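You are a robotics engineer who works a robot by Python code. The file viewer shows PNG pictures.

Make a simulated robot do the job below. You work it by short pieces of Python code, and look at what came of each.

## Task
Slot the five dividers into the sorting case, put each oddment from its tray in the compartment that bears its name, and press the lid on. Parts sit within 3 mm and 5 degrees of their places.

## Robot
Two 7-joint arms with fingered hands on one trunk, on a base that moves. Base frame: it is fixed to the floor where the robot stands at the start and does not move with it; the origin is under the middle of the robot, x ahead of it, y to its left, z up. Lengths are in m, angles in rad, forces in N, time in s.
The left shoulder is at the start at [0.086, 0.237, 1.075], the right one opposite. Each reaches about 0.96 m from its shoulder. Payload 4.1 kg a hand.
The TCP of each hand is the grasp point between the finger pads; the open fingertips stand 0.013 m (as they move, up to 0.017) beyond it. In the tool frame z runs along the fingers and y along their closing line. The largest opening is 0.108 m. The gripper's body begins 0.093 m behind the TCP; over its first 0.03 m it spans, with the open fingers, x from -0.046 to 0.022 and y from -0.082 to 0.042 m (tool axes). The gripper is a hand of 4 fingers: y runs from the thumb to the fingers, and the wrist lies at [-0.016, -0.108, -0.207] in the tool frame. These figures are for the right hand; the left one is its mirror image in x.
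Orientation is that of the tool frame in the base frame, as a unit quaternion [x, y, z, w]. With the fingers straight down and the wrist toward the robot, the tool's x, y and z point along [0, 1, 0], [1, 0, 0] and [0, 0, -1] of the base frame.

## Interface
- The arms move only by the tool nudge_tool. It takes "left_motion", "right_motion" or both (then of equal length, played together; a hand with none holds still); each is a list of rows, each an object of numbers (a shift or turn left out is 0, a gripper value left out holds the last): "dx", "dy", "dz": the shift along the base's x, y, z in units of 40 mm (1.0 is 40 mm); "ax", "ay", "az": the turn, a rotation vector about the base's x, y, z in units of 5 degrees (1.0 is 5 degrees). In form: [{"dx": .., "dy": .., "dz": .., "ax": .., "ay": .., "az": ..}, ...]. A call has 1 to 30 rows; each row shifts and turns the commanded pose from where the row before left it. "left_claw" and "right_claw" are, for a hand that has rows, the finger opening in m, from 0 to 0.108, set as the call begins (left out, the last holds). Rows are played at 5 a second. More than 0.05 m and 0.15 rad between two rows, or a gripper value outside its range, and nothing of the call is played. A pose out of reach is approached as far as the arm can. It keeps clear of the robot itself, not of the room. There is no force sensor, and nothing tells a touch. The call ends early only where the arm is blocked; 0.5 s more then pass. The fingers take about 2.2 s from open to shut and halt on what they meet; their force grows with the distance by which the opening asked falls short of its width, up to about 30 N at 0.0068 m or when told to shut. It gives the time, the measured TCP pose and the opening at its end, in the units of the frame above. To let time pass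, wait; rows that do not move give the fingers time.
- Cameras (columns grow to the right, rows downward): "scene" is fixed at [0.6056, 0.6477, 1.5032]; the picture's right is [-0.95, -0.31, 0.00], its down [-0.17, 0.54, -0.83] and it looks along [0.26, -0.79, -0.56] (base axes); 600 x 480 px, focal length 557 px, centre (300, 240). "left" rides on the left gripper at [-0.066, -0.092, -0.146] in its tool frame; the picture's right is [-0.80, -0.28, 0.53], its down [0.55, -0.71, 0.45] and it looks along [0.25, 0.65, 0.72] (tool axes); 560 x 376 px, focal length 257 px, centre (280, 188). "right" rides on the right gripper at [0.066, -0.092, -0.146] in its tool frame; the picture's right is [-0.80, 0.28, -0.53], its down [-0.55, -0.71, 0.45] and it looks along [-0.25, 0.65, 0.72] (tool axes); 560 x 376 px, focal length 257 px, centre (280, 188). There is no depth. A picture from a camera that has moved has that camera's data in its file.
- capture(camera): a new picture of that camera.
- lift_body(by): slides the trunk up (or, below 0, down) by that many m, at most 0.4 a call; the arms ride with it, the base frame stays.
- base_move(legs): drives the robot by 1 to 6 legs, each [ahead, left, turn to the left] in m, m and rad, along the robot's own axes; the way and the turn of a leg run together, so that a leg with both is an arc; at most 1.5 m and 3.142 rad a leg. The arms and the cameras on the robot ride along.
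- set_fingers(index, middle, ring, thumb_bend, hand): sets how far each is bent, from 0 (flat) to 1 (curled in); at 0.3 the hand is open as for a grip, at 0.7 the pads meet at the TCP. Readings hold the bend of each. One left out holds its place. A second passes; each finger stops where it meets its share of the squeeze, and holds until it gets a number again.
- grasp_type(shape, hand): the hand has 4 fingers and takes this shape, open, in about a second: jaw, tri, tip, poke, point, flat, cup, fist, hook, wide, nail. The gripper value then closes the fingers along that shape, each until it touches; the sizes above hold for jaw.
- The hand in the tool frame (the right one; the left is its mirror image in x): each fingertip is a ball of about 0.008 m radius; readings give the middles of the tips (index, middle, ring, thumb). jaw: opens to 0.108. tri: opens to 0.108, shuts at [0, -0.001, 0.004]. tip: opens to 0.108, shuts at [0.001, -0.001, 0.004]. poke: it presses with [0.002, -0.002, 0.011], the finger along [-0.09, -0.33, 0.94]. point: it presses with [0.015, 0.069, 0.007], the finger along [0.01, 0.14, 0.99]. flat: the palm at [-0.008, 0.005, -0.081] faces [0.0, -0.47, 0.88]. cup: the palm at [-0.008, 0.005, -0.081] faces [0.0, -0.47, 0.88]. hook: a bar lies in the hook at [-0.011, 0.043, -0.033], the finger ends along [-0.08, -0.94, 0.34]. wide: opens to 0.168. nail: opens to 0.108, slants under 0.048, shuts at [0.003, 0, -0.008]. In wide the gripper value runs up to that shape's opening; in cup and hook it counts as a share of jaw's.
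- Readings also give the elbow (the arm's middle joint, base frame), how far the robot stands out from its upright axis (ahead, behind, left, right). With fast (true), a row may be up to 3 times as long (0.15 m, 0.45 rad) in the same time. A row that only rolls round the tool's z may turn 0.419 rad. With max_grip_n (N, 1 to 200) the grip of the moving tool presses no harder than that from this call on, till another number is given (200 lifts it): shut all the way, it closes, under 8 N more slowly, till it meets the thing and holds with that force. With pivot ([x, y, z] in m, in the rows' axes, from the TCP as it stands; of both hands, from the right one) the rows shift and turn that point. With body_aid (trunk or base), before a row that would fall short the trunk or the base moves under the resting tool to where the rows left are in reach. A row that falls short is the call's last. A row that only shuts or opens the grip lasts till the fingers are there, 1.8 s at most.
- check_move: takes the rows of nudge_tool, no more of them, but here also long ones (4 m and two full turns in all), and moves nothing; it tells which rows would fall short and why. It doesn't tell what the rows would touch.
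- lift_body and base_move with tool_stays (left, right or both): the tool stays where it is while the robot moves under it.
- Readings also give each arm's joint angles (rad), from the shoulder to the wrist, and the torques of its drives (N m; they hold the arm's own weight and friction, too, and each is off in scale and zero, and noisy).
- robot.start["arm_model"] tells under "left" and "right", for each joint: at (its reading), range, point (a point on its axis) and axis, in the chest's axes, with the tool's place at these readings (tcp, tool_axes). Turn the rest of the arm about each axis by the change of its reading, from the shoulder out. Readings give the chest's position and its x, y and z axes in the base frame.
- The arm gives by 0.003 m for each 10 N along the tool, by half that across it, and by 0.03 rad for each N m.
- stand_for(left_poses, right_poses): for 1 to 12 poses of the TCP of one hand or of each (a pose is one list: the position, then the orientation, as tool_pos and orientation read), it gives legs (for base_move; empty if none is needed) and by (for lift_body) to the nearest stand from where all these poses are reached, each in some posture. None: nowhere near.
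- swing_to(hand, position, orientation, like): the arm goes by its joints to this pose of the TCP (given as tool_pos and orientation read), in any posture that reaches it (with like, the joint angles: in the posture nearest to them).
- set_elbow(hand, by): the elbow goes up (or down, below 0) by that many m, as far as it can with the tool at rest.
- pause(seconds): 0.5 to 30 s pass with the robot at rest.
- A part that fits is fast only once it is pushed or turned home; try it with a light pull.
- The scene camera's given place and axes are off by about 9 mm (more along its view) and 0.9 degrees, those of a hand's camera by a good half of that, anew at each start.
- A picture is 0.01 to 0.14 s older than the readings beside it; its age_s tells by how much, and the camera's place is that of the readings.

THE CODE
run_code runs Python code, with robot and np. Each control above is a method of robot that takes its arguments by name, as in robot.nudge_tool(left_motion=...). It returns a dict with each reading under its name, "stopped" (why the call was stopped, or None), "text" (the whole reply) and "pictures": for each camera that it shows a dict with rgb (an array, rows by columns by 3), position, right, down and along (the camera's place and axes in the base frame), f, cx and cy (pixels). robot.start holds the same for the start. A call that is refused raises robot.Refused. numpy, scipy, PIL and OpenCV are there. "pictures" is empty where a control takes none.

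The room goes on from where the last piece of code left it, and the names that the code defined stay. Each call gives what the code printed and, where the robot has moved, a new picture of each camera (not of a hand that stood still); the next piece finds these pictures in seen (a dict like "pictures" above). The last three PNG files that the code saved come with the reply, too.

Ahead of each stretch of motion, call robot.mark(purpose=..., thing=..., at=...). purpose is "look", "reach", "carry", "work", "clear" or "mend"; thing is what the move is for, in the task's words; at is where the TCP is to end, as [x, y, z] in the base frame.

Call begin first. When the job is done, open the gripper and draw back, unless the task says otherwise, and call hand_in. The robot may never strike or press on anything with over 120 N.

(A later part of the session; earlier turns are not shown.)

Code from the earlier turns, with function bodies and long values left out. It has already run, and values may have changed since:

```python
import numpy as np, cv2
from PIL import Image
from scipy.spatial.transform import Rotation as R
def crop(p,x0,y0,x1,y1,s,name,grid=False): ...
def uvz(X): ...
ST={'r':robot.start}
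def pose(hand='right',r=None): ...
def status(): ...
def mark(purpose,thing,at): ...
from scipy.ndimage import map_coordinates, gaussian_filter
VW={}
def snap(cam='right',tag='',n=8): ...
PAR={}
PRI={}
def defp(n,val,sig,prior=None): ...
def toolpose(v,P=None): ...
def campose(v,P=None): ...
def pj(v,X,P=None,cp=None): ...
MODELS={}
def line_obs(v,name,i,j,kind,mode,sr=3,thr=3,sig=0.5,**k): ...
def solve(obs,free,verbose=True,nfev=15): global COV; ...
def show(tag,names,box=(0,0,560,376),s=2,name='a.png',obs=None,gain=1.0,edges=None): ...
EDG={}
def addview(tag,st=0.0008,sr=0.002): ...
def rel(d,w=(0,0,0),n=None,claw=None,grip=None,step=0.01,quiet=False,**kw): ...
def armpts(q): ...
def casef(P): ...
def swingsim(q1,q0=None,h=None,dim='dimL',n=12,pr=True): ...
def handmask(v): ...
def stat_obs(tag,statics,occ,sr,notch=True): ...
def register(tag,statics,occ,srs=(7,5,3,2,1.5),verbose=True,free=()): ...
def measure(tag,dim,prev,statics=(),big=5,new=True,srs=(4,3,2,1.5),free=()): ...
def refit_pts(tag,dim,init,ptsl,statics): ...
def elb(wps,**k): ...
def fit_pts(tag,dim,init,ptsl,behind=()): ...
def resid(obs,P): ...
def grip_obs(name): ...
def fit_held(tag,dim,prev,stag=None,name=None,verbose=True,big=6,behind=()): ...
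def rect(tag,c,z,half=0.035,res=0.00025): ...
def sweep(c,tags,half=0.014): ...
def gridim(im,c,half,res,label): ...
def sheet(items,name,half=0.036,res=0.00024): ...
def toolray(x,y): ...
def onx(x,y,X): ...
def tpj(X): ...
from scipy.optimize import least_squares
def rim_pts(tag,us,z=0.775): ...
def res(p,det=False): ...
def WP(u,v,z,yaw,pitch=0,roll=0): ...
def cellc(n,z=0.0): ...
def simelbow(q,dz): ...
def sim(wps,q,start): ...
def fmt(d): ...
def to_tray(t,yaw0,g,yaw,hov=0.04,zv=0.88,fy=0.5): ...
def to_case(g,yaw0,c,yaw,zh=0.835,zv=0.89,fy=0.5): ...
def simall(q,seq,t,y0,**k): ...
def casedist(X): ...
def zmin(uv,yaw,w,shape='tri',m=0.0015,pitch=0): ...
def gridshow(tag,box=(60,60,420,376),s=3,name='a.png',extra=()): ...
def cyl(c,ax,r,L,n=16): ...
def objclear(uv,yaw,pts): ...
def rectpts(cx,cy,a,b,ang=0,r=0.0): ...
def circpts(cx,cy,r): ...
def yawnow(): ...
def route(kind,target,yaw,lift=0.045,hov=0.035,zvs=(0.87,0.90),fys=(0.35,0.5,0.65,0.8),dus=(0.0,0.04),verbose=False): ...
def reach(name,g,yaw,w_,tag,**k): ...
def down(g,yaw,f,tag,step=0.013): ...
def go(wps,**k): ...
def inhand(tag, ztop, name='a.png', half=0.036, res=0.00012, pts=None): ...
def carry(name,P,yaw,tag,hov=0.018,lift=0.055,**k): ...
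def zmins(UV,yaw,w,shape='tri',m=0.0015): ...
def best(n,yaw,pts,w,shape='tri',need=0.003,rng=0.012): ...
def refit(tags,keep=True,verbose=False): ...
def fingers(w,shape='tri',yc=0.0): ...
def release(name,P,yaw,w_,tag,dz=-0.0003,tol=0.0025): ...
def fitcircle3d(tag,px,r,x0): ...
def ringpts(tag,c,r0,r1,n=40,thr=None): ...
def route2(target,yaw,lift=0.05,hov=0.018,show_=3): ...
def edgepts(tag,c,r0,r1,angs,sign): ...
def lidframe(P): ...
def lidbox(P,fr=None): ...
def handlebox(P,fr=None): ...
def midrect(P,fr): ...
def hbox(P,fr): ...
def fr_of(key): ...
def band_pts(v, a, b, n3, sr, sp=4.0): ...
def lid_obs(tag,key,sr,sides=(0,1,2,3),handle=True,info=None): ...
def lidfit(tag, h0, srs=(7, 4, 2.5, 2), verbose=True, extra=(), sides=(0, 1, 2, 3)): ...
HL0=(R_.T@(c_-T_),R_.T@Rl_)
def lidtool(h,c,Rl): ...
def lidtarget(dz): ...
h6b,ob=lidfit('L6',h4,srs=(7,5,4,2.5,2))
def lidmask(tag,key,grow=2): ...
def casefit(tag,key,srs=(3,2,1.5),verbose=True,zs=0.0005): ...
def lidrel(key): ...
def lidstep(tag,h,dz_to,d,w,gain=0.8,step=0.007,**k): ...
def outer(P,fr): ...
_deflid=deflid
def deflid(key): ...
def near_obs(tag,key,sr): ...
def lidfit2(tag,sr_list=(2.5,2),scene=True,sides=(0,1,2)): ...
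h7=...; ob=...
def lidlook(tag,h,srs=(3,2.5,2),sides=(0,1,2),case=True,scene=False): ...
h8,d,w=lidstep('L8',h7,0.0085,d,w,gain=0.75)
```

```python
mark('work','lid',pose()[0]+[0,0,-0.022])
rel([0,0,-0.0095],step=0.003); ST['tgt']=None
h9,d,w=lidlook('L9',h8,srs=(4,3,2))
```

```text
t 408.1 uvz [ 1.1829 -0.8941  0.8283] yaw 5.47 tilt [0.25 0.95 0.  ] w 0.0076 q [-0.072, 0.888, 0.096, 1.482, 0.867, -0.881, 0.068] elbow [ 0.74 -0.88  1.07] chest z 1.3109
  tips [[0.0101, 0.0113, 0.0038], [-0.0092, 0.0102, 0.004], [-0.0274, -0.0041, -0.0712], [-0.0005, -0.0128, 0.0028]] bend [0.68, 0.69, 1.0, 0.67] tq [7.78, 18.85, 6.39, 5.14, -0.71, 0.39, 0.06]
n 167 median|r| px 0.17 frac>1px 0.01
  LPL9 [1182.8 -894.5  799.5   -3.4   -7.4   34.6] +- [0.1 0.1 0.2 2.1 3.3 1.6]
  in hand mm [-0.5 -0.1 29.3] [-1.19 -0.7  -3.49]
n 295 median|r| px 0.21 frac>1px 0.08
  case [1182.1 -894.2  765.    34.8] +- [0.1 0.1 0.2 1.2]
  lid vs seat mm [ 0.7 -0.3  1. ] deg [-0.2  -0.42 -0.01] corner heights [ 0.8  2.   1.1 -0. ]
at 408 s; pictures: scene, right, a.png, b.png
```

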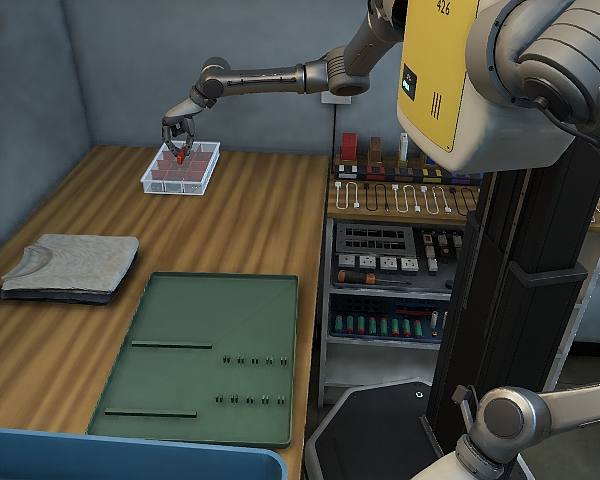

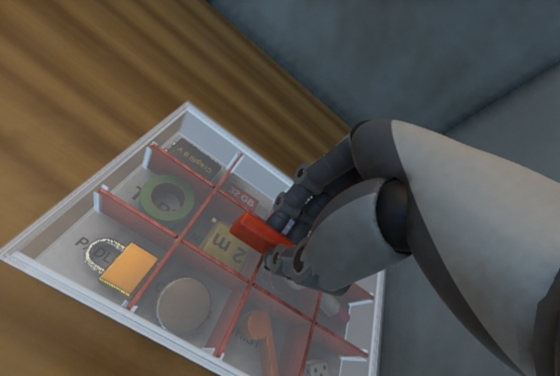

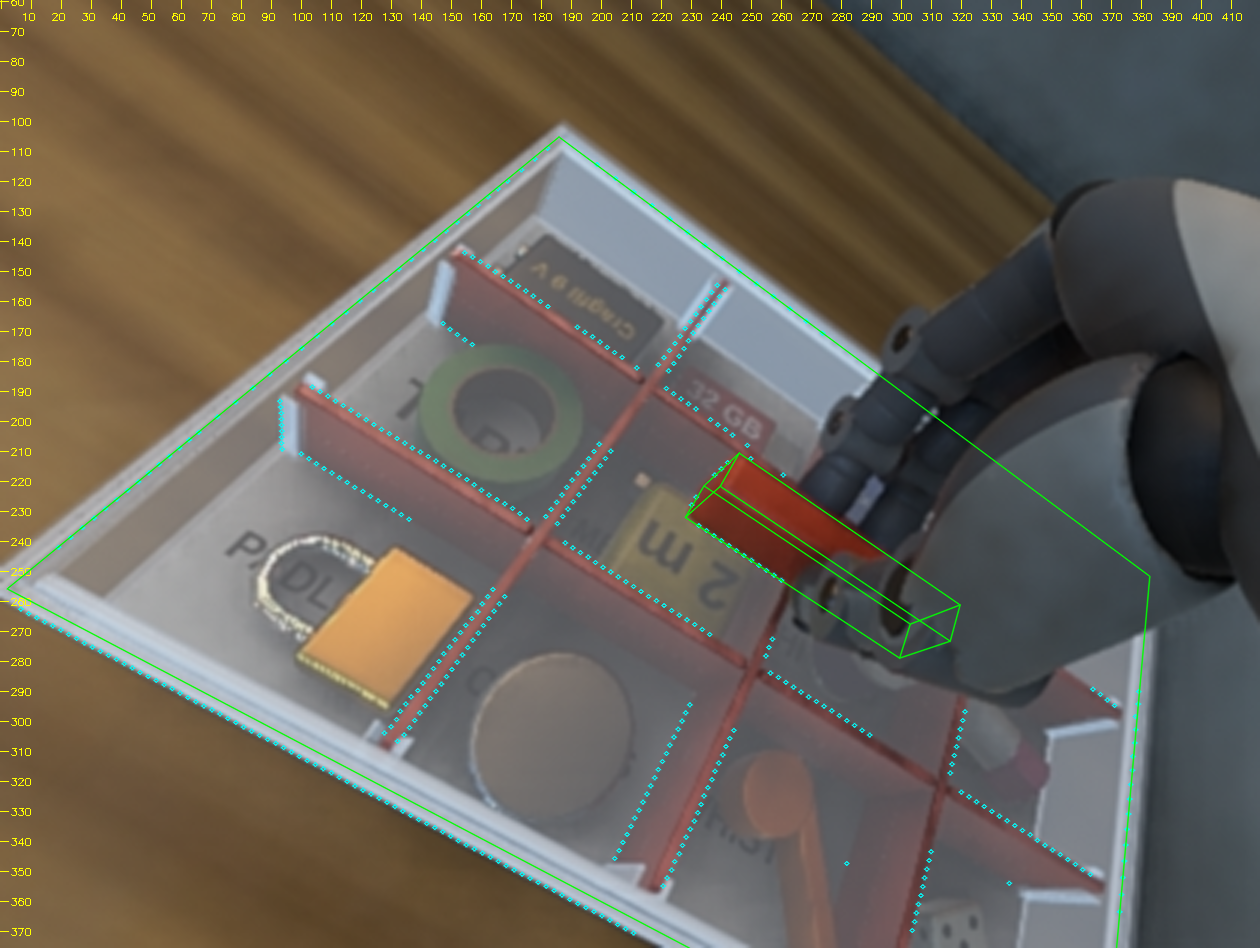

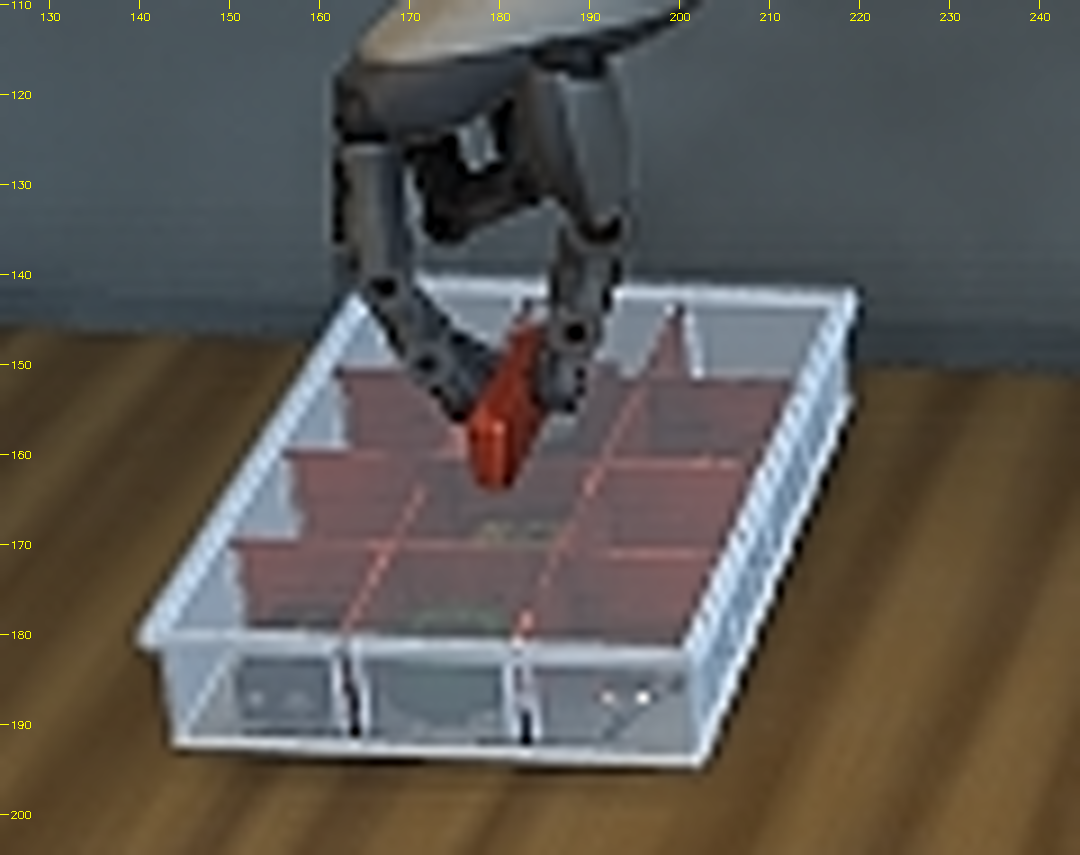

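```python
TQ0=np.array([8.3,21.0,9.05,5.3,-1.15,0.79,0.06])
def force():
    q=np.array(ST['r']['right_joint angles']); T,Ro,P_,A=armpts(q); J=np.cross(A,T-P_); dt=np.array(ST['r']['right_joint torques'])-TQ0
    sg=np.array([0.5,0.5,0.4,0.4,0.1,0.12,0.05]); F=np.linalg.lstsq(J/sg[:,None],-dt/sg,rcond=None)[0]; Fz=np.linalg.lstsq(J[:,2:]/sg[:,None],-dt/sg,rcond=None)[0]
    print('  force on hand',F.round(1),'z only',Fz.round(1)); return F
force()
def lidz(tag):
    # height of the lid from the fixed scene camera and of the hand over the dividers
    pass
rel([0,0,-0.006],step=0.003); force()
h10,d,w=lidlook('L10',h9,srs=(4,3,2))
```

```text
force on hand [-0.4 -1.6  4.2] z only [4.2]
t 409.0 uvz [ 1.1836 -0.8947  0.8271] yaw 5.46 tilt [-0.07  0.89 -0.  ] w 0.0068 q [-0.068, 0.887, 0.094, 1.475, 0.866, -0.874, 0.063] elbow [ 0.74 -0.88  1.07] chest z 1.31
  tips [[0.0088, 0.0116, 0.005], [-0.0099, 0.009, 0.0037], [-0.0274, -0.0041, -0.0712], [-0.0001, -0.0127, 0.0042]] bend [0.68, 0.69, 1.0, 0.68] tq [4.23, 15.46, 3.54, 3.33, 0.02, -0.34, 0.0]
  force on hand [-0.2 -2.7 11.8] z only [12.2]
n 171 median|r| px 0.19 frac>1px 0.03
  LPL10 [1183.3 -894.5  799.    -1.7   -6.2   33.9] +- [0.1 0.1 0.2 2.1 3.2 1.6]
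  in hand mm [-0.7 -0.6 28.4] [-1.01 -0.34 -3.5 ]
n 302 median|r| px 0.27 frac>1px 0.07
  case [1182.4 -894.1  764.9   32.9] +- [0.2 0.1 0.2 1.2]
  lid vs seat mm [ 0.9 -0.5  0.5] deg [-0.1  -0.36  0.06] corner heights [ 0.2  1.2  0.8 -0.2]
at 409 s; pictures: scene, a.png, b.png
```

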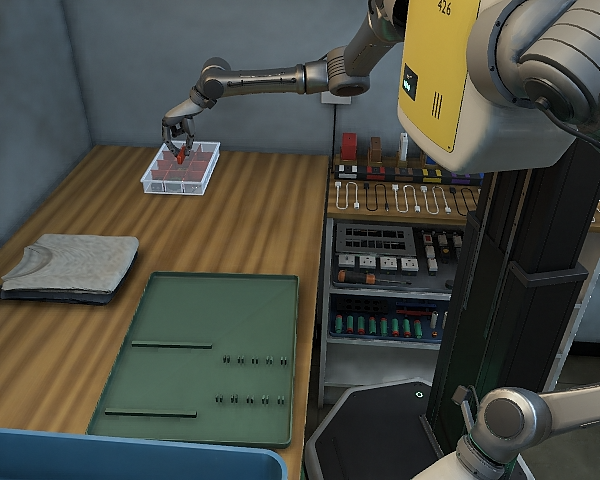

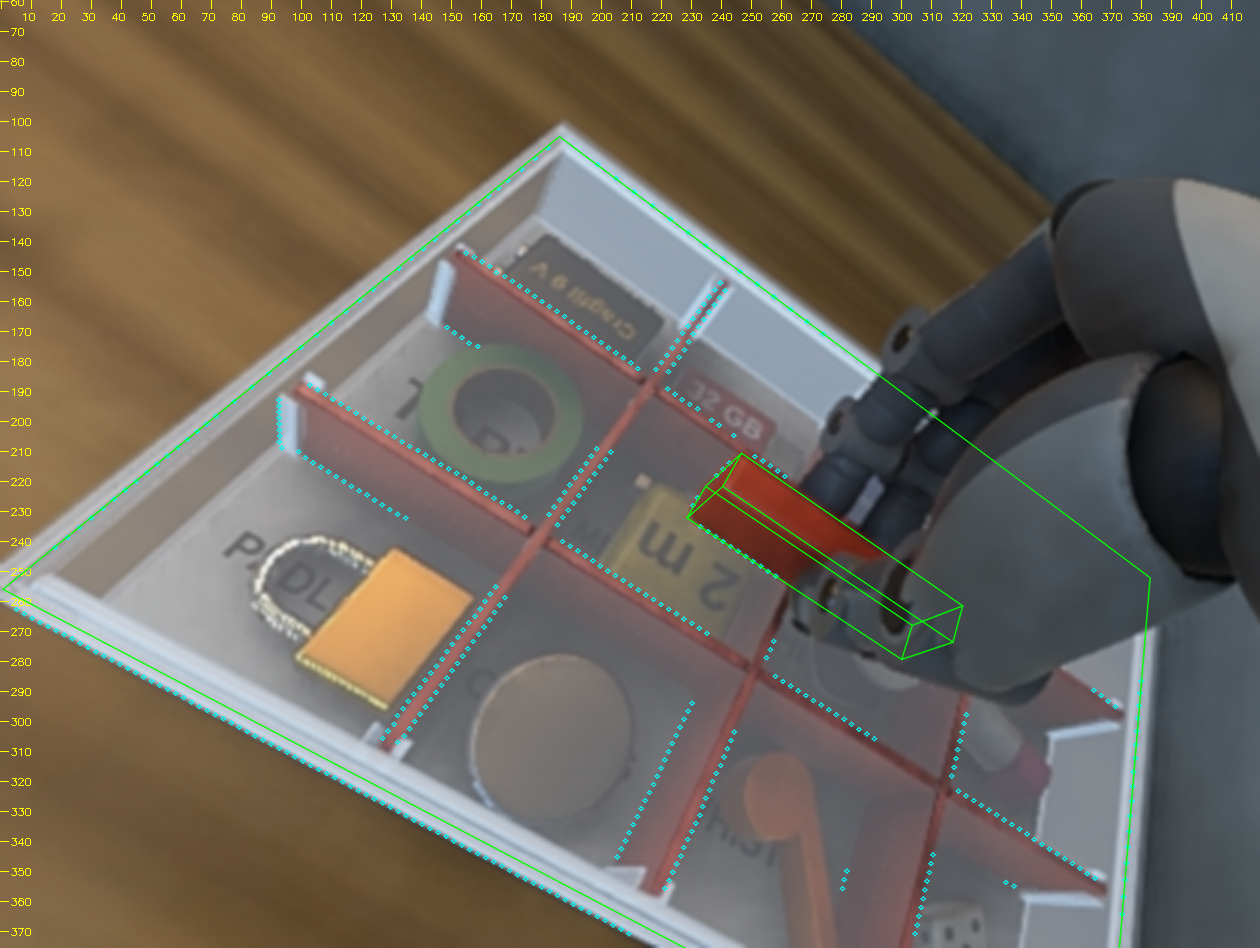

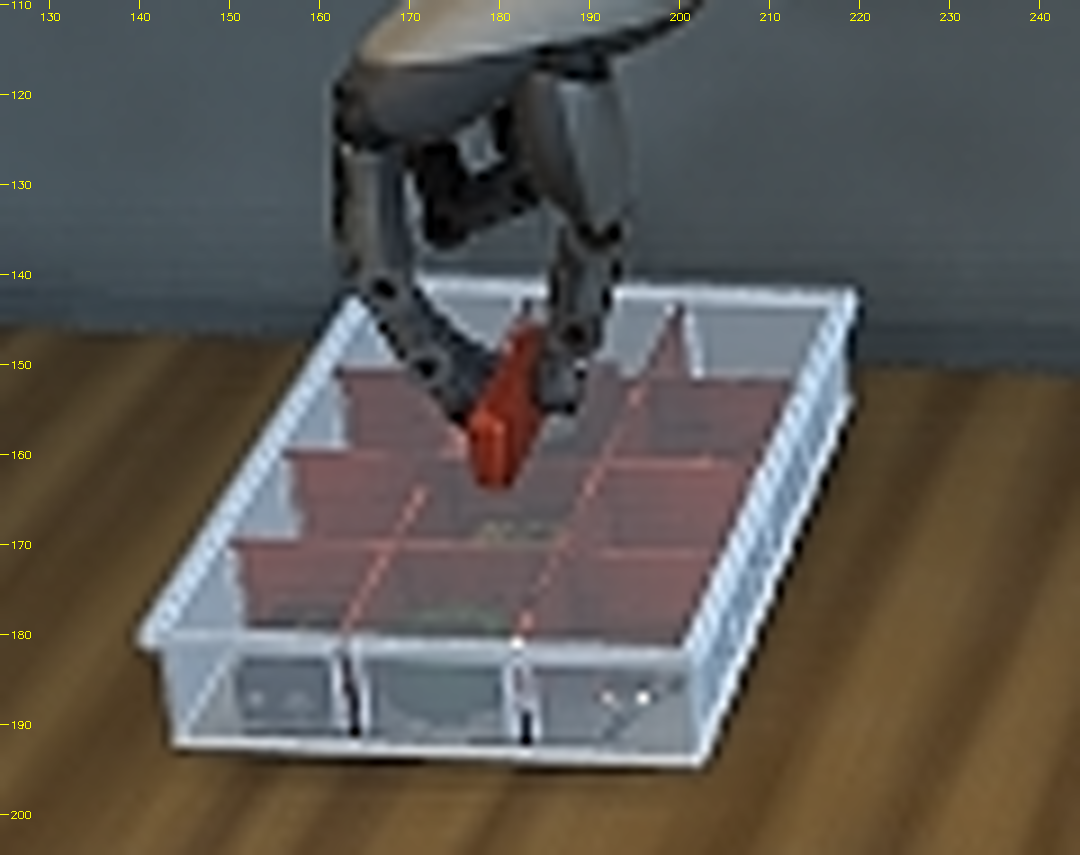

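```python
def lk(t0,t1,box,free=(0,1)):
    x0,y0,x1,y1=box; A=gaussian_filter(VW[t0]['rgb'].astype(np.float32),(0.6,0.6,0)); B=gaussian_filter(VW[t1]['rgb'].astype(np.float32),(0.6,0.6,0)); Y,X=np.mgrid[y0:y1,x0:x1].astype(float)
    def f(p):
        b=np.stack([map_coordinates(B[...,c],[Y+p[1],X+(p[0] if 0 in free else 0)],order=3) for c in range(3)],-1); return (b*p[2]+p[3]-A[y0:y1,x0:x1]).ravel()
    return least_squares(f,[0,0,1,0],loss='soft_l1',f_scale=4).x[:2]
def lidshift(t0,t1):
    o={n:lk(t0,t1,b,fr).round(2).tolist() for n,b,fr in (('handle',(174,160,185,167),(0,1)),('left',(152,176,198,182),(1,)),('right',(196,138,214,143),(1,)),('far',(140,160,156,172),(1,)),('casebot',(146,189,200,198),(1,)))}
    print('  px (2.45 mm each)',o)
lidshift('sL8','sL9'); lidshift('sL9','sL10')
rel([0,0,-0.011],step=0.003); force(); snap('scene','sL11'); snap('right','L11'); lidshift('sL9','sL11'); crop(VW['sL11'],125,110,245,205,9,'b.png',grid=10);
```

```text
px (2.45 mm each) {'handle': [0.01, 1.81], 'left': [0.0, 1.66], 'right': [0.0, 39.99], 'far': [0.0, 2.68], 'casebot': [0.0, 0.0]}
  px (2.45 mm each) {'handle': [-0.0, -0.03], 'left': [0.0, 0.01], 'right': [0.0, 0.0], 'far': [0.0, -0.01], 'casebot': [0.0, 0.0]}
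t 410.3 uvz [ 1.1828 -0.894   0.818 ] yaw 5.56 tilt [-0.11  0.64 -0.  ] w 0.0092 q [-0.063, 0.878, 0.087, 1.454, 0.864, -0.857, 0.051] elbow [ 0.74 -0.88  1.07] chest z 1.3093
  tips [[0.0088, 0.0116, 0.005], [-0.0097, 0.0101, 0.003], [-0.0274, -0.0041, -0.0712], [-0.0001, -0.0131, 0.0027]] bend [0.69, 0.7, 1.0, 0.67] tq [1.16, 12.6, 1.81, 0.54, -0.18, -0.78, -0.12]
  force on hand [-3.2 -0.2 20.8] z only [17.8]
  px (2.45 mm each) {'handle': [-0.0, 0.0], 'left': [0.0, -0.0], 'right': [0.0, 0.0], 'far': [0.0, -0.03], 'casebot': [0.0, 0.01]}
at 410 s; pictures: scene, right, b.png
```

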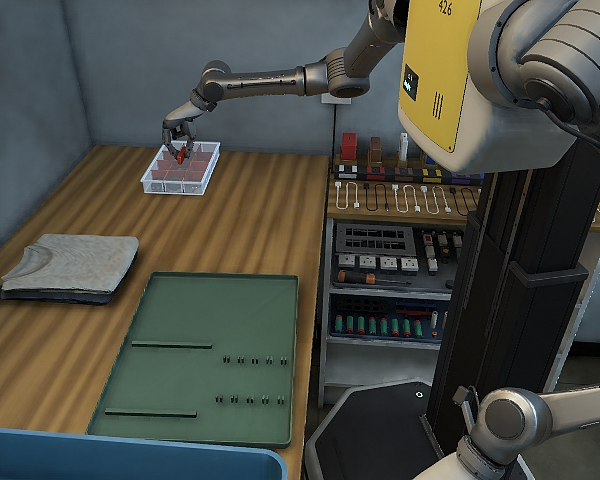

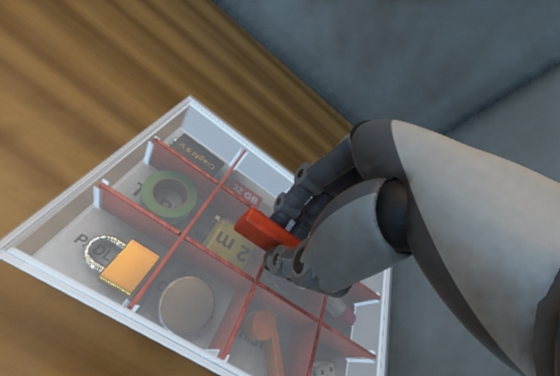

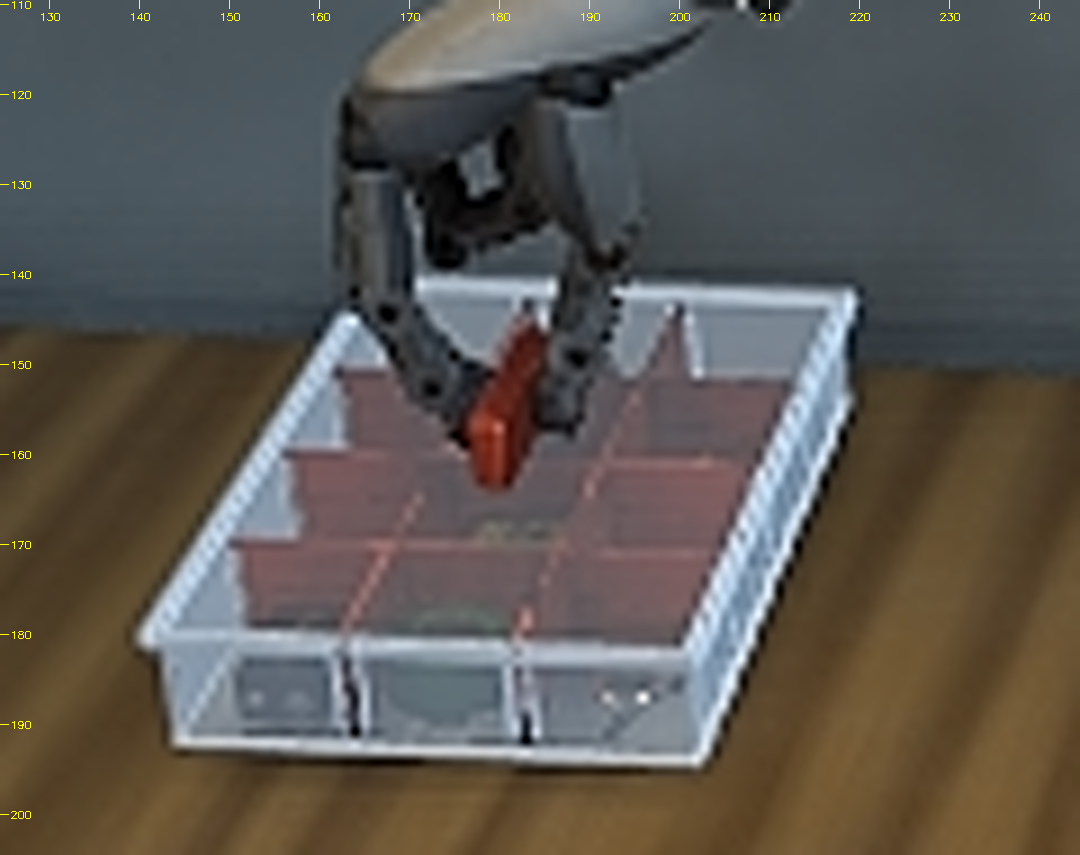

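```python
rel([0,0,-0.009],step=0.003); force(); snap('scene','sL12'); snap('right','L12'); lidshift('sL9','sL12'); crop(VW['sL12'],125,110,245,205,9,'b.png',grid=10);
```

```text
t 411.4 uvz [ 1.1825 -0.8938  0.8171] yaw 5.56 tilt [-0.11  0.64 -0.  ] w 0.0093 q [-0.054, 0.874, 0.08, 1.438, 0.866, -0.852, 0.044] elbow [ 0.74 -0.88  1.07] chest z 1.3101
  tips [[0.0088, 0.0116, 0.005], [-0.0097, 0.0101, 0.003], [-0.0274, -0.0041, -0.0712], [-0.0001, -0.0131, 0.0027]] bend [0.69, 0.69, 1.0, 0.67] tq [-0.15, 8.96, -2.11, -0.41, 0.71, -1.34, -0.21]
  force on hand [-4.7 -2.6 29. ] z only [25.1]
  px (2.45 mm each) {'handle': [0.01, 0.04], 'left': [0.0, 0.03], 'right': [0.0, 0.03], 'far': [0.0, -0.06], 'casebot': [0.0, 0.02]}
at 411 s; pictures: scene, b.png
```

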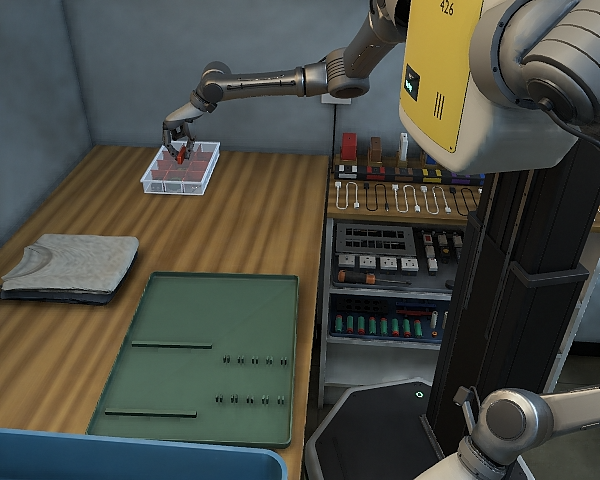

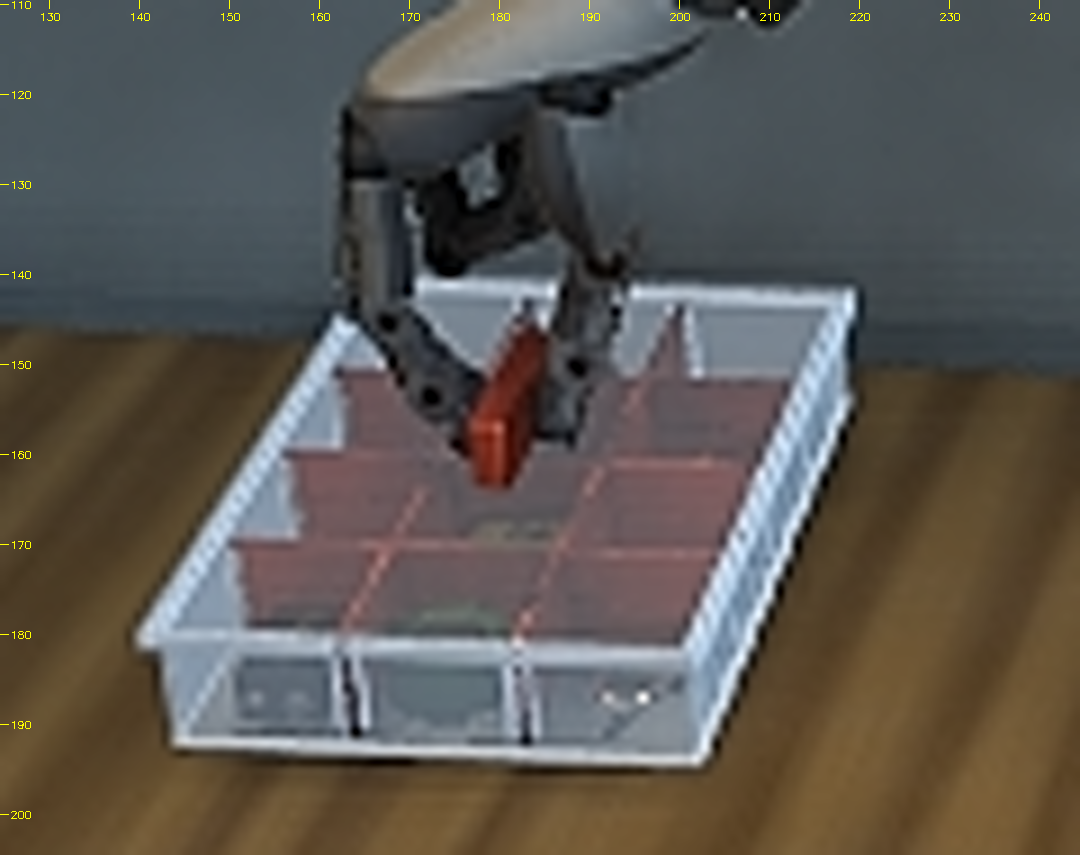

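```python
vs=VW['sL12']; X=np.array([1.1816,-0.86,0.81]); print('px per mm z',(pj(vs,X)-pj(vs,X+[0,0,0.001])), 'per mm v',(pj(vs,X+[0,0.001,0])-pj(vs,X)))
def prof(tag,x0,x1,y0,y1,fn):
    I=VW[tag]['rgb'].astype(np.float32)[y0:y1,x0:x1]; return fn(I).mean(1)
red=lambda I:I[...,0]-I[...,2]
for t_ in ('sL6','sL7','sL8','sL9','sL10','sL11','sL12'):
    p=prof(t_,178,181,152,170,red); g=np.diff(p); k=np.argmin(g); w_=np.clip(-g[max(k-1,0):k+2],0,None); yb=152+0.5+(np.arange(max(k-1,0),k+2)*w_).sum()/w_.sum()
    key='LP'+t_[1:]; z=PAR[key][2] if key in PAR else np.nan
    print(t_,'handle bottom y %.2f'%yb,'lid z fit %.4f'%z,p.round(0))
for t_ in ('sL6','sL7','sL8','sL9','sL12','sk12'):
    if t_ in VW: print(t_,prof(t_,168,176,172,188,lambda I:I[...,2]).round(0))
cs=[crop(VW['L12'],*b,8,'a.png',grid=10) for b in ((155,80,225,150),(0,215,70,285),(345,280,415,350),(95,280,165,350))]
Image.fromarray(np.vstack([np.hstack(cs[:2]),np.hstack(cs[2:])])).save('a.png')
```

```text
px per mm z [0.0402 0.3317] per mm v [-0.0982  0.1641]
sL6 handle bottom y 155.66 lid z fit 0.8220 [90. 89. 85. 70. 39. 12.  0.  2. 10. 16. 18. 15. 14. 13. 11. 13. 19. 25.]
sL7 handle bottom y 160.52 lid z fit 0.8085 [78. 91. 96. 92. 87. 84. 81. 75. 59. 33. 15. 10.  9.  8.  8.  9. 14. 20.]
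sL8 handle bottom y 161.44 lid z fit 0.8064 [ 72.  84.  94. 100. 102. 100.  98.  95.  86.  64.  32.  14.  10.   9.
   8.  10.  16.  22.]
sL9 handle bottom y 163.56 lid z fit 0.7995 [ 39.  55.  70.  86.  97. 101.  99.  94.  90.  86.  79.  61.  33.  11.
   4.   4.   9.  15.]
sL10 handle bottom y 163.55 lid z fit 0.7990 [36. 52. 68. 83. 96. 99. 94. 89. 86. 82. 75. 58. 32. 12.  5.  5.  8. 14.]
sL11 handle bottom y 163.56 lid z fit nan [32. 47. 62. 76. 90. 96. 95. 92. 88. 85. 78. 60. 33. 11.  4.  5.  9. 15.]
sL12 handle bottom y 163.53 lid z fit nan [38. 52. 67. 78. 90. 96. 96. 92. 89. 86. 80. 61. 31. 10.  4.  4.  9. 14.]
sL6 [ 83. 153. 175. 147.   5.  20.  36.  20.  54. 207. 103. 127. 118. 118.
 118. 118.]
sL7 [ 92.  93.  93.  94.  92.  96. 198. 185.  39. 208. 105. 124. 119. 118.
 118. 118.]
sL8 [ 91.  92.  92.  93.  94.  93.  91. 186. 172. 186. 104. 124. 119. 118.
 118. 118.]
sL9 [ 90.  92.  92.  92.  94.  93. 100.  92. 100. 204. 177. 139. 114. 118.
 118. 118.]
sL12 [ 90.  92.  92.  92.  92.  93. 102.  90.  97. 204. 177. 143. 112. 118.
 118. 118.]
at 411 s; pictures: a.png
```

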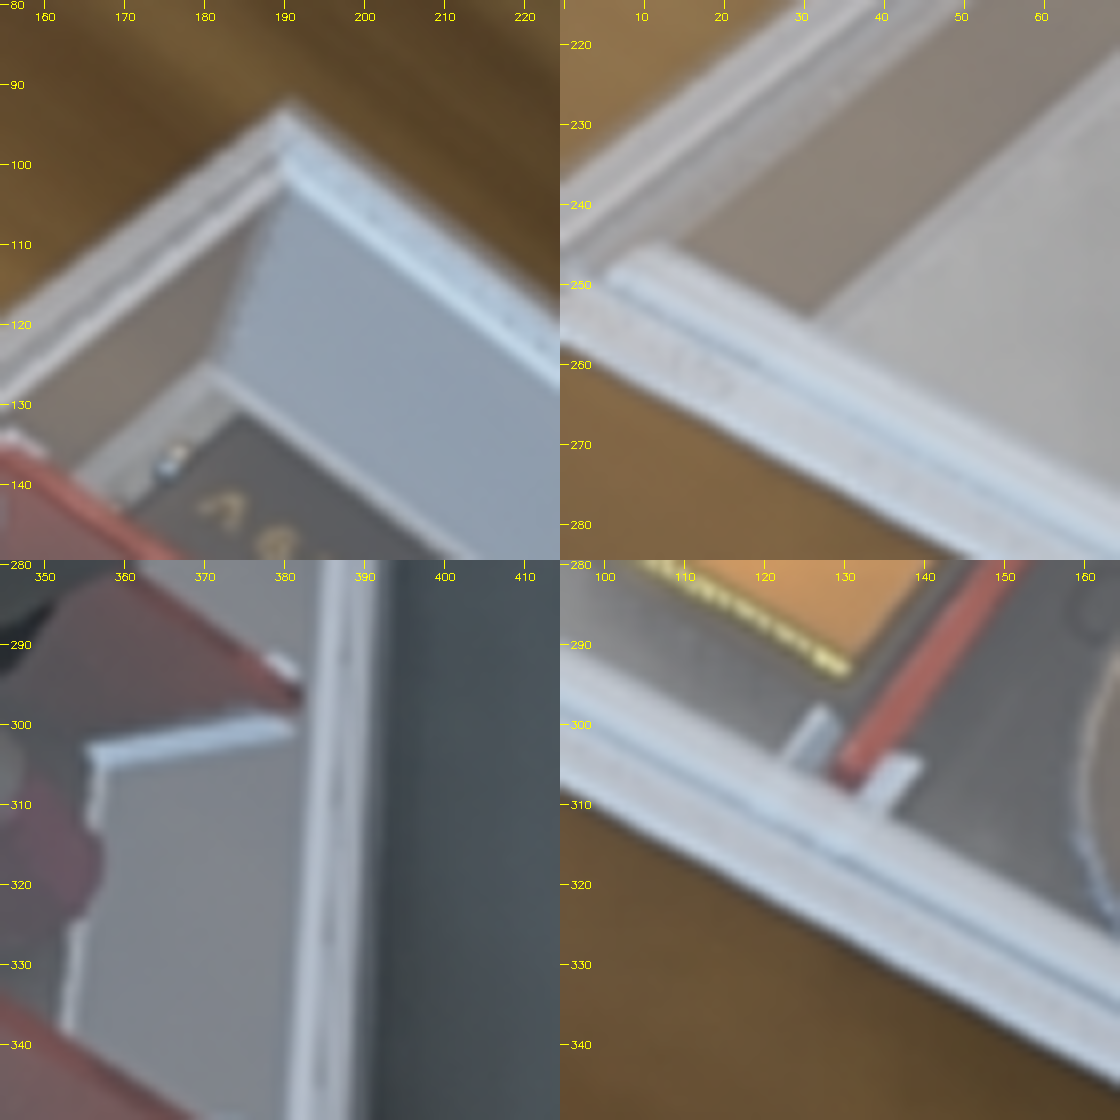

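```python
rel([0,0,-0.012],step=0.003); force(); print((armpts(ST['r']['right_joint angles'])[0]-uvz(pose()[0]))*1000); snap('scene','sL13'); snap('right','L13'); lidshift('sL9','sL13'); crop(VW['sL13'],125,110,245,205,9,'b.png',grid=10);
```

```text
t 412.7 uvz [ 1.1825 -0.8938  0.8168] yaw 5.46 tilt [0.08 0.51 0.  ] w 0.0096 q [-0.04, 0.874, 0.072, 1.414, 0.874, -0.85, 0.031] elbow [ 0.74 -0.88  1.07] chest z 1.3094
  tips [[0.0088, 0.0116, 0.005], [-0.0097, 0.0101, 0.003], [-0.0274, -0.0041, -0.0712], [-0.0001, -0.0131, 0.0027]] bend [0.69, 0.69, 1.0, 0.66] tq [-6.9, -0.02, -9.63, -6.37, 1.72, -2.42, -0.45]
  force on hand [-12.4  -1.9  54.3] z only [42.9]
[-2.8964  0.1239  1.0124]
  px (2.45 mm each) {'handle': [-0.01, 0.18], 'left': [0.0, 0.03], 'right': [0.0, 0.0], 'far': [0.0, -0.03], 'casebot': [0.0, 0.02]}
at 413 s; pictures: scene, b.png
```

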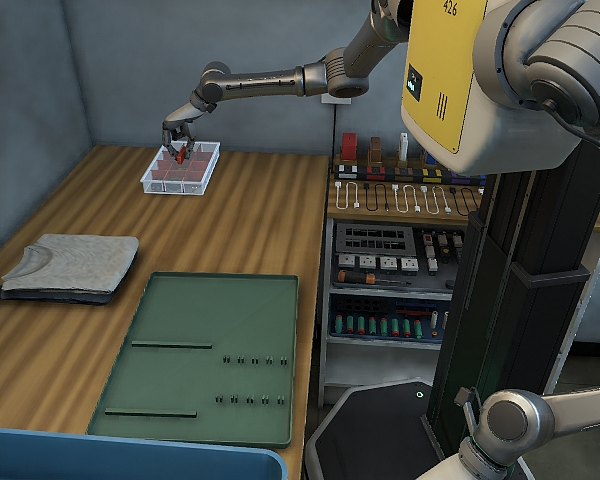

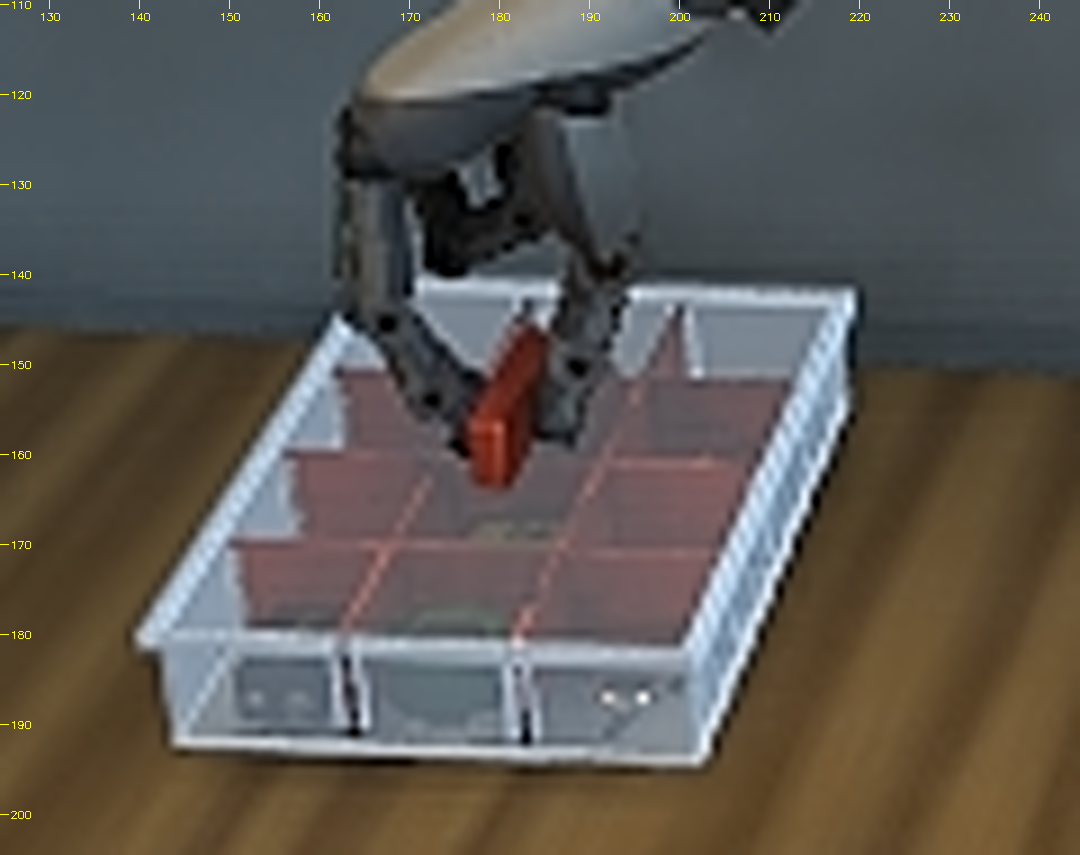

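```python
ims=[]
for t_,c_ in (('t1',(0.965,-0.232)),('t2',(0.965,-0.232)),('b2',(0.965,-0.232)),('e2',(0.965,-0.232)),('L1',(0.955,-0.081)),('L4',(0.955,-0.081)),('b1',(0.955,-0.081)),('u1',(0.955,-0.081))):
    im=rect(t_,c_,0.770,0.018,0.00012)[0].astype(np.float32); im=np.clip((im-im.mean())*3+128,0,255).astype(np.uint8); ims.append(gridim(im,c_,0.018,0.00012,t_+' '+str(campose(VW[t_])[0].round(2))))
Image.fromarray(np.vstack([np.hstack(ims[:4]),np.hstack(ims[4:])])).save('a.png')
a=crop(VW['sL13'],95,335,235,425,8,'b.png',grid=10)
print(sweep((0.965,-0.232),['t1','t2','b2','b1','e2','e1','k1','c1','c2','w1'],0.016),sweep((0.955,-0.081),['L1','L2','b1','u1','u2','w1'],0.016))
```

```text
(np.float64(0.7705), np.float32(0.72)) (np.float64(0.7705), np.float32(0.44))
at 413 s; pictures: a.png, b.png
```

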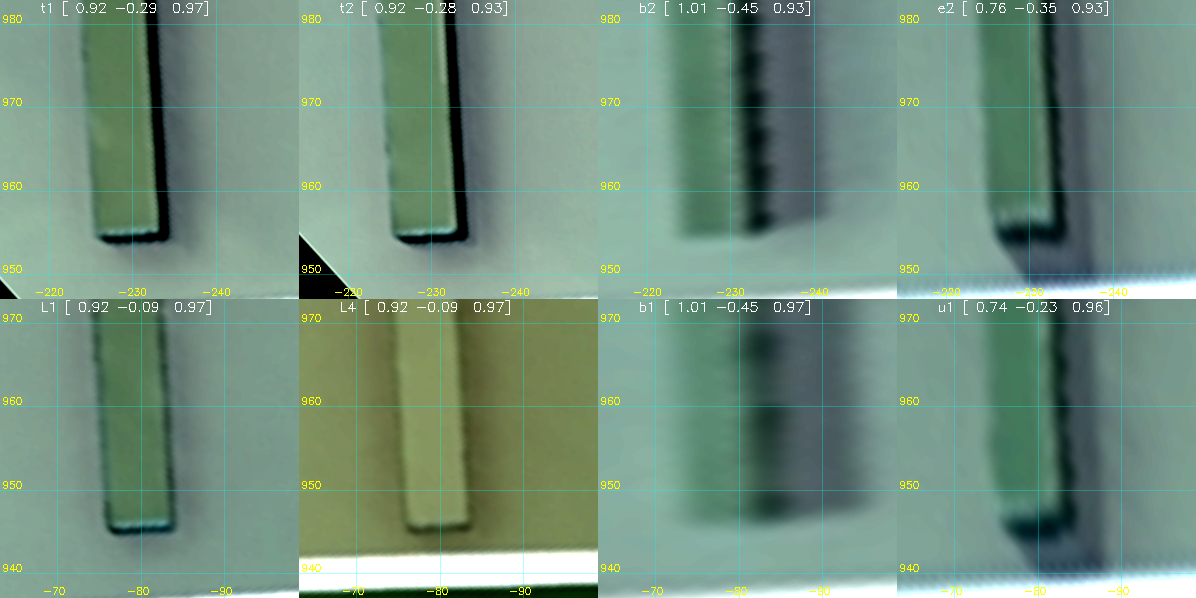

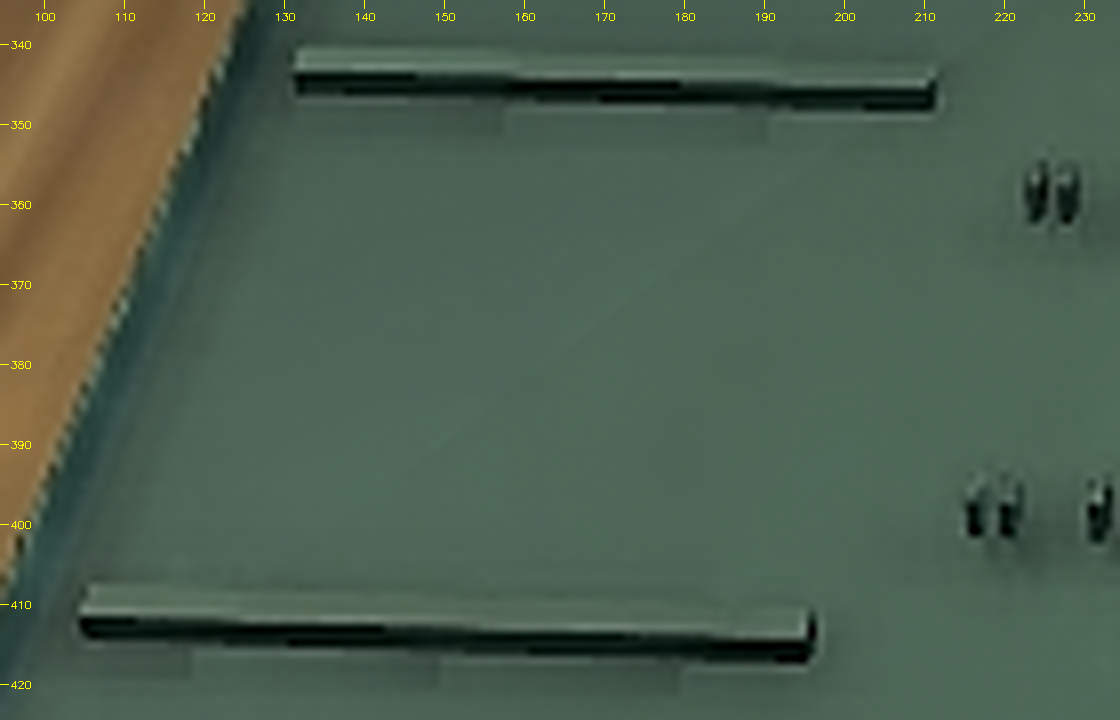

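```python
status()
print(force())
```

```text
t 412.7 uvz [ 1.1825 -0.8938  0.8168] yaw 5.46 tilt [0.08 0.51 0.  ] w 0.0096 q [-0.04, 0.874, 0.072, 1.414, 0.874, -0.85, 0.031] elbow [ 0.74 -0.88  1.07] chest z 1.3094
  tips [[0.0088, 0.0116, 0.005], [-0.0097, 0.0101, 0.003], [-0.0274, -0.0041, -0.0712], [-0.0001, -0.0131, 0.0027]] bend [0.69, 0.69, 1.0, 0.66] tq [-6.9, -0.02, -9.63, -6.37, 1.72, -2.42, -0.45]
  force on hand [-12.4  -1.9  54.3] z only [42.9]
[-12.4296  -1.931   54.2779]
at 413 s; pictures: none, as the robot has not moved
```

```python
snap('scene','sP0'); lidshift('sL9','sP0')
rel([0,0,0.021],step=0.006); ST['tgt']=None
force()
snap('scene','sP1'); lidshift('sL9','sP1')
```

```text
px (2.45 mm each) {'handle': [-0.0, 0.22], 'left': [0.0, 0.03], 'right': [0.0, -0.0], 'far': [0.0, -0.05], 'casebot': [0.0, 0.02]}
t 414.0 uvz [ 1.1824 -0.8938  0.8172] yaw 5.47 tilt [0.12 0.76 0.  ] w 0.009 q [-0.059, 0.876, 0.082, 1.449, 0.864, -0.857, 0.051] elbow [ 0.74 -0.88  1.07] chest z 1.3109
  tips [[0.0088, 0.0116, 0.005], [-0.0097, 0.0101, 0.003], [-0.0274, -0.0041, -0.0712], [-0.0001, -0.0131, 0.0027]] bend [0.68, 0.69, 1.0, 0.67] tq [4.13, 14.2, 3.56, 1.69, -0.25, -0.18, -0.14]
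  force on hand [-4.3 -0.6 17. ] z only [13.1]
  px (2.45 mm each) {'handle': [0.0, 0.03], 'left': [0.0, 0.01], 'right': [0.0, -0.0], 'far': [0.0, -0.05], 'casebot': [0.0, 0.0]}
at 414 s; pictures: scene
```

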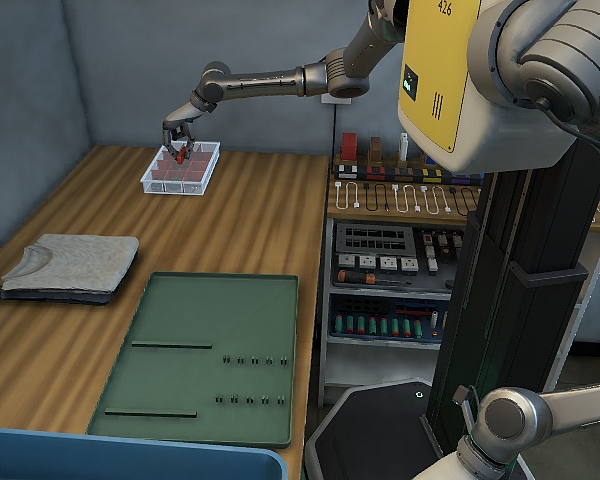

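```python
rel([0,0,0.010],step=0.004); ST['tgt']=None
force()
snap('scene','sP2'); lidshift('sL9','sP2')
```

```text
t 415.1 uvz [ 1.1835 -0.8936  0.8179] yaw 5.47 tilt [0.25 0.95 0.  ] w 0.0084 q [-0.068, 0.88, 0.087, 1.464, 0.864, -0.864, 0.059] elbow [ 0.74 -0.88  1.07] chest z 1.3101
  tips [[0.01, 0.0106, 0.0038], [-0.009, 0.0098, 0.0039], [-0.0274, -0.0041, -0.0712], [-0.0001, -0.0131, 0.0027]] bend [0.68, 0.68, 1.0, 0.67] tq [8.7, 20.9, 8.97, 5.1, -1.47, 0.7, 0.0]
  force on hand [-0.6  1.1  0.6] z only [-0.2]
  px (2.45 mm each) {'handle': [0.01, 0.04], 'left': [0.0, -0.0], 'right': [0.0, -0.01], 'far': [0.0, -0.06], 'casebot': [0.0, 0.0]}
at 415 s; pictures: scene
```

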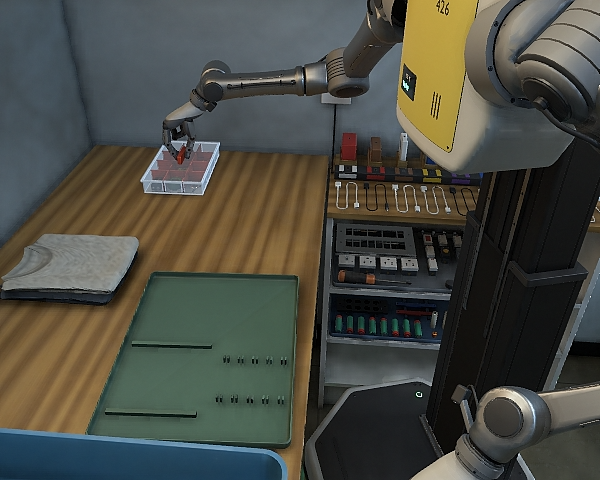

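```python
snap('right','rP2')
rel([0,0,0.003],step=0.003); ST['tgt']=None
force()
snap('scene','sP3'); lidshift('sL9','sP3'); snap('right','rP3')
```

```text
t 415.6 uvz [ 1.1835 -0.8935  0.8183] yaw 5.47 tilt [0.28 0.79 0.  ] w 0.0083 q [-0.068, 0.881, 0.087, 1.468, 0.862, -0.867, 0.063] elbow [ 0.74 -0.88  1.07] chest z 1.3107
  tips [[0.01, 0.0106, 0.0038], [-0.009, 0.0098, 0.0039], [-0.0274, -0.0041, -0.0712], [-0.0001, -0.0131, 0.0027]] bend [0.67, 0.68, 1.0, 0.67] tq [9.41, 22.8, 10.09, 6.84, -1.27, 0.97, 0.16]
  force on hand [ 2.2 -0.7 -5.4] z only [-3.2]
  px (2.45 mm each) {'handle': [0.03, 0.05], 'left': [0.0, -0.0], 'right': [0.0, 0.01], 'far': [0.0, -0.07], 'casebot': [0.0, 0.0]}
at 416 s; pictures: scene
```

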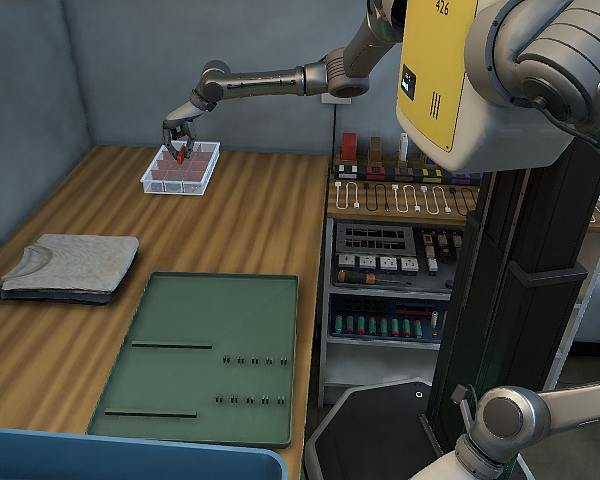

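```python
rel([0,0,0.0025],step=0.003); ST['tgt']=None
force()
snap('scene','sP4'); lidshift('sL9','sP4'); snap('right','rP4')
from PIL import Image
a=np.hstack([VW['rP2']['rgb'],VW['rP4']['rgb']]) if isinstance(VW['rP2'],dict) else None
if a is not None:
    Image.fromarray(a.astype(np.uint8)).resize((a.shape[1]*3//2,a.shape[0]*3//2),Image.LANCZOS).save('pull.png')
else: print(type(VW['rP2']))
```

```text
t 416.2 uvz [ 1.1826 -0.8947  0.8225] yaw 5.47 tilt [0.28 0.79 0.  ] w 0.0083 q [-0.072, 0.885, 0.091, 1.477, 0.864, -0.873, 0.066] elbow [ 0.74 -0.88  1.07] chest z 1.3107
  tips [[0.01, 0.0106, 0.0038], [-0.009, 0.0098, 0.0039], [-0.0274, -0.0041, -0.0712], [-0.0001, -0.0131, 0.0027]] bend [0.67, 0.68, 1.0, 0.67] tq [10.03, 23.06, 10.57, 6.65, -1.17, 1.23, 0.04]
  force on hand [ 0.6 -0.5 -4.7] z only [-4.1]
  px (2.45 mm each) {'handle': [0.08, -0.89], 'left': [0.0, -0.12], 'right': [0.0, -32.25], 'far': [0.0, -0.57], 'casebot': [0.0, -0.43]}
at 416 s; pictures: scene, right, pull.png
```

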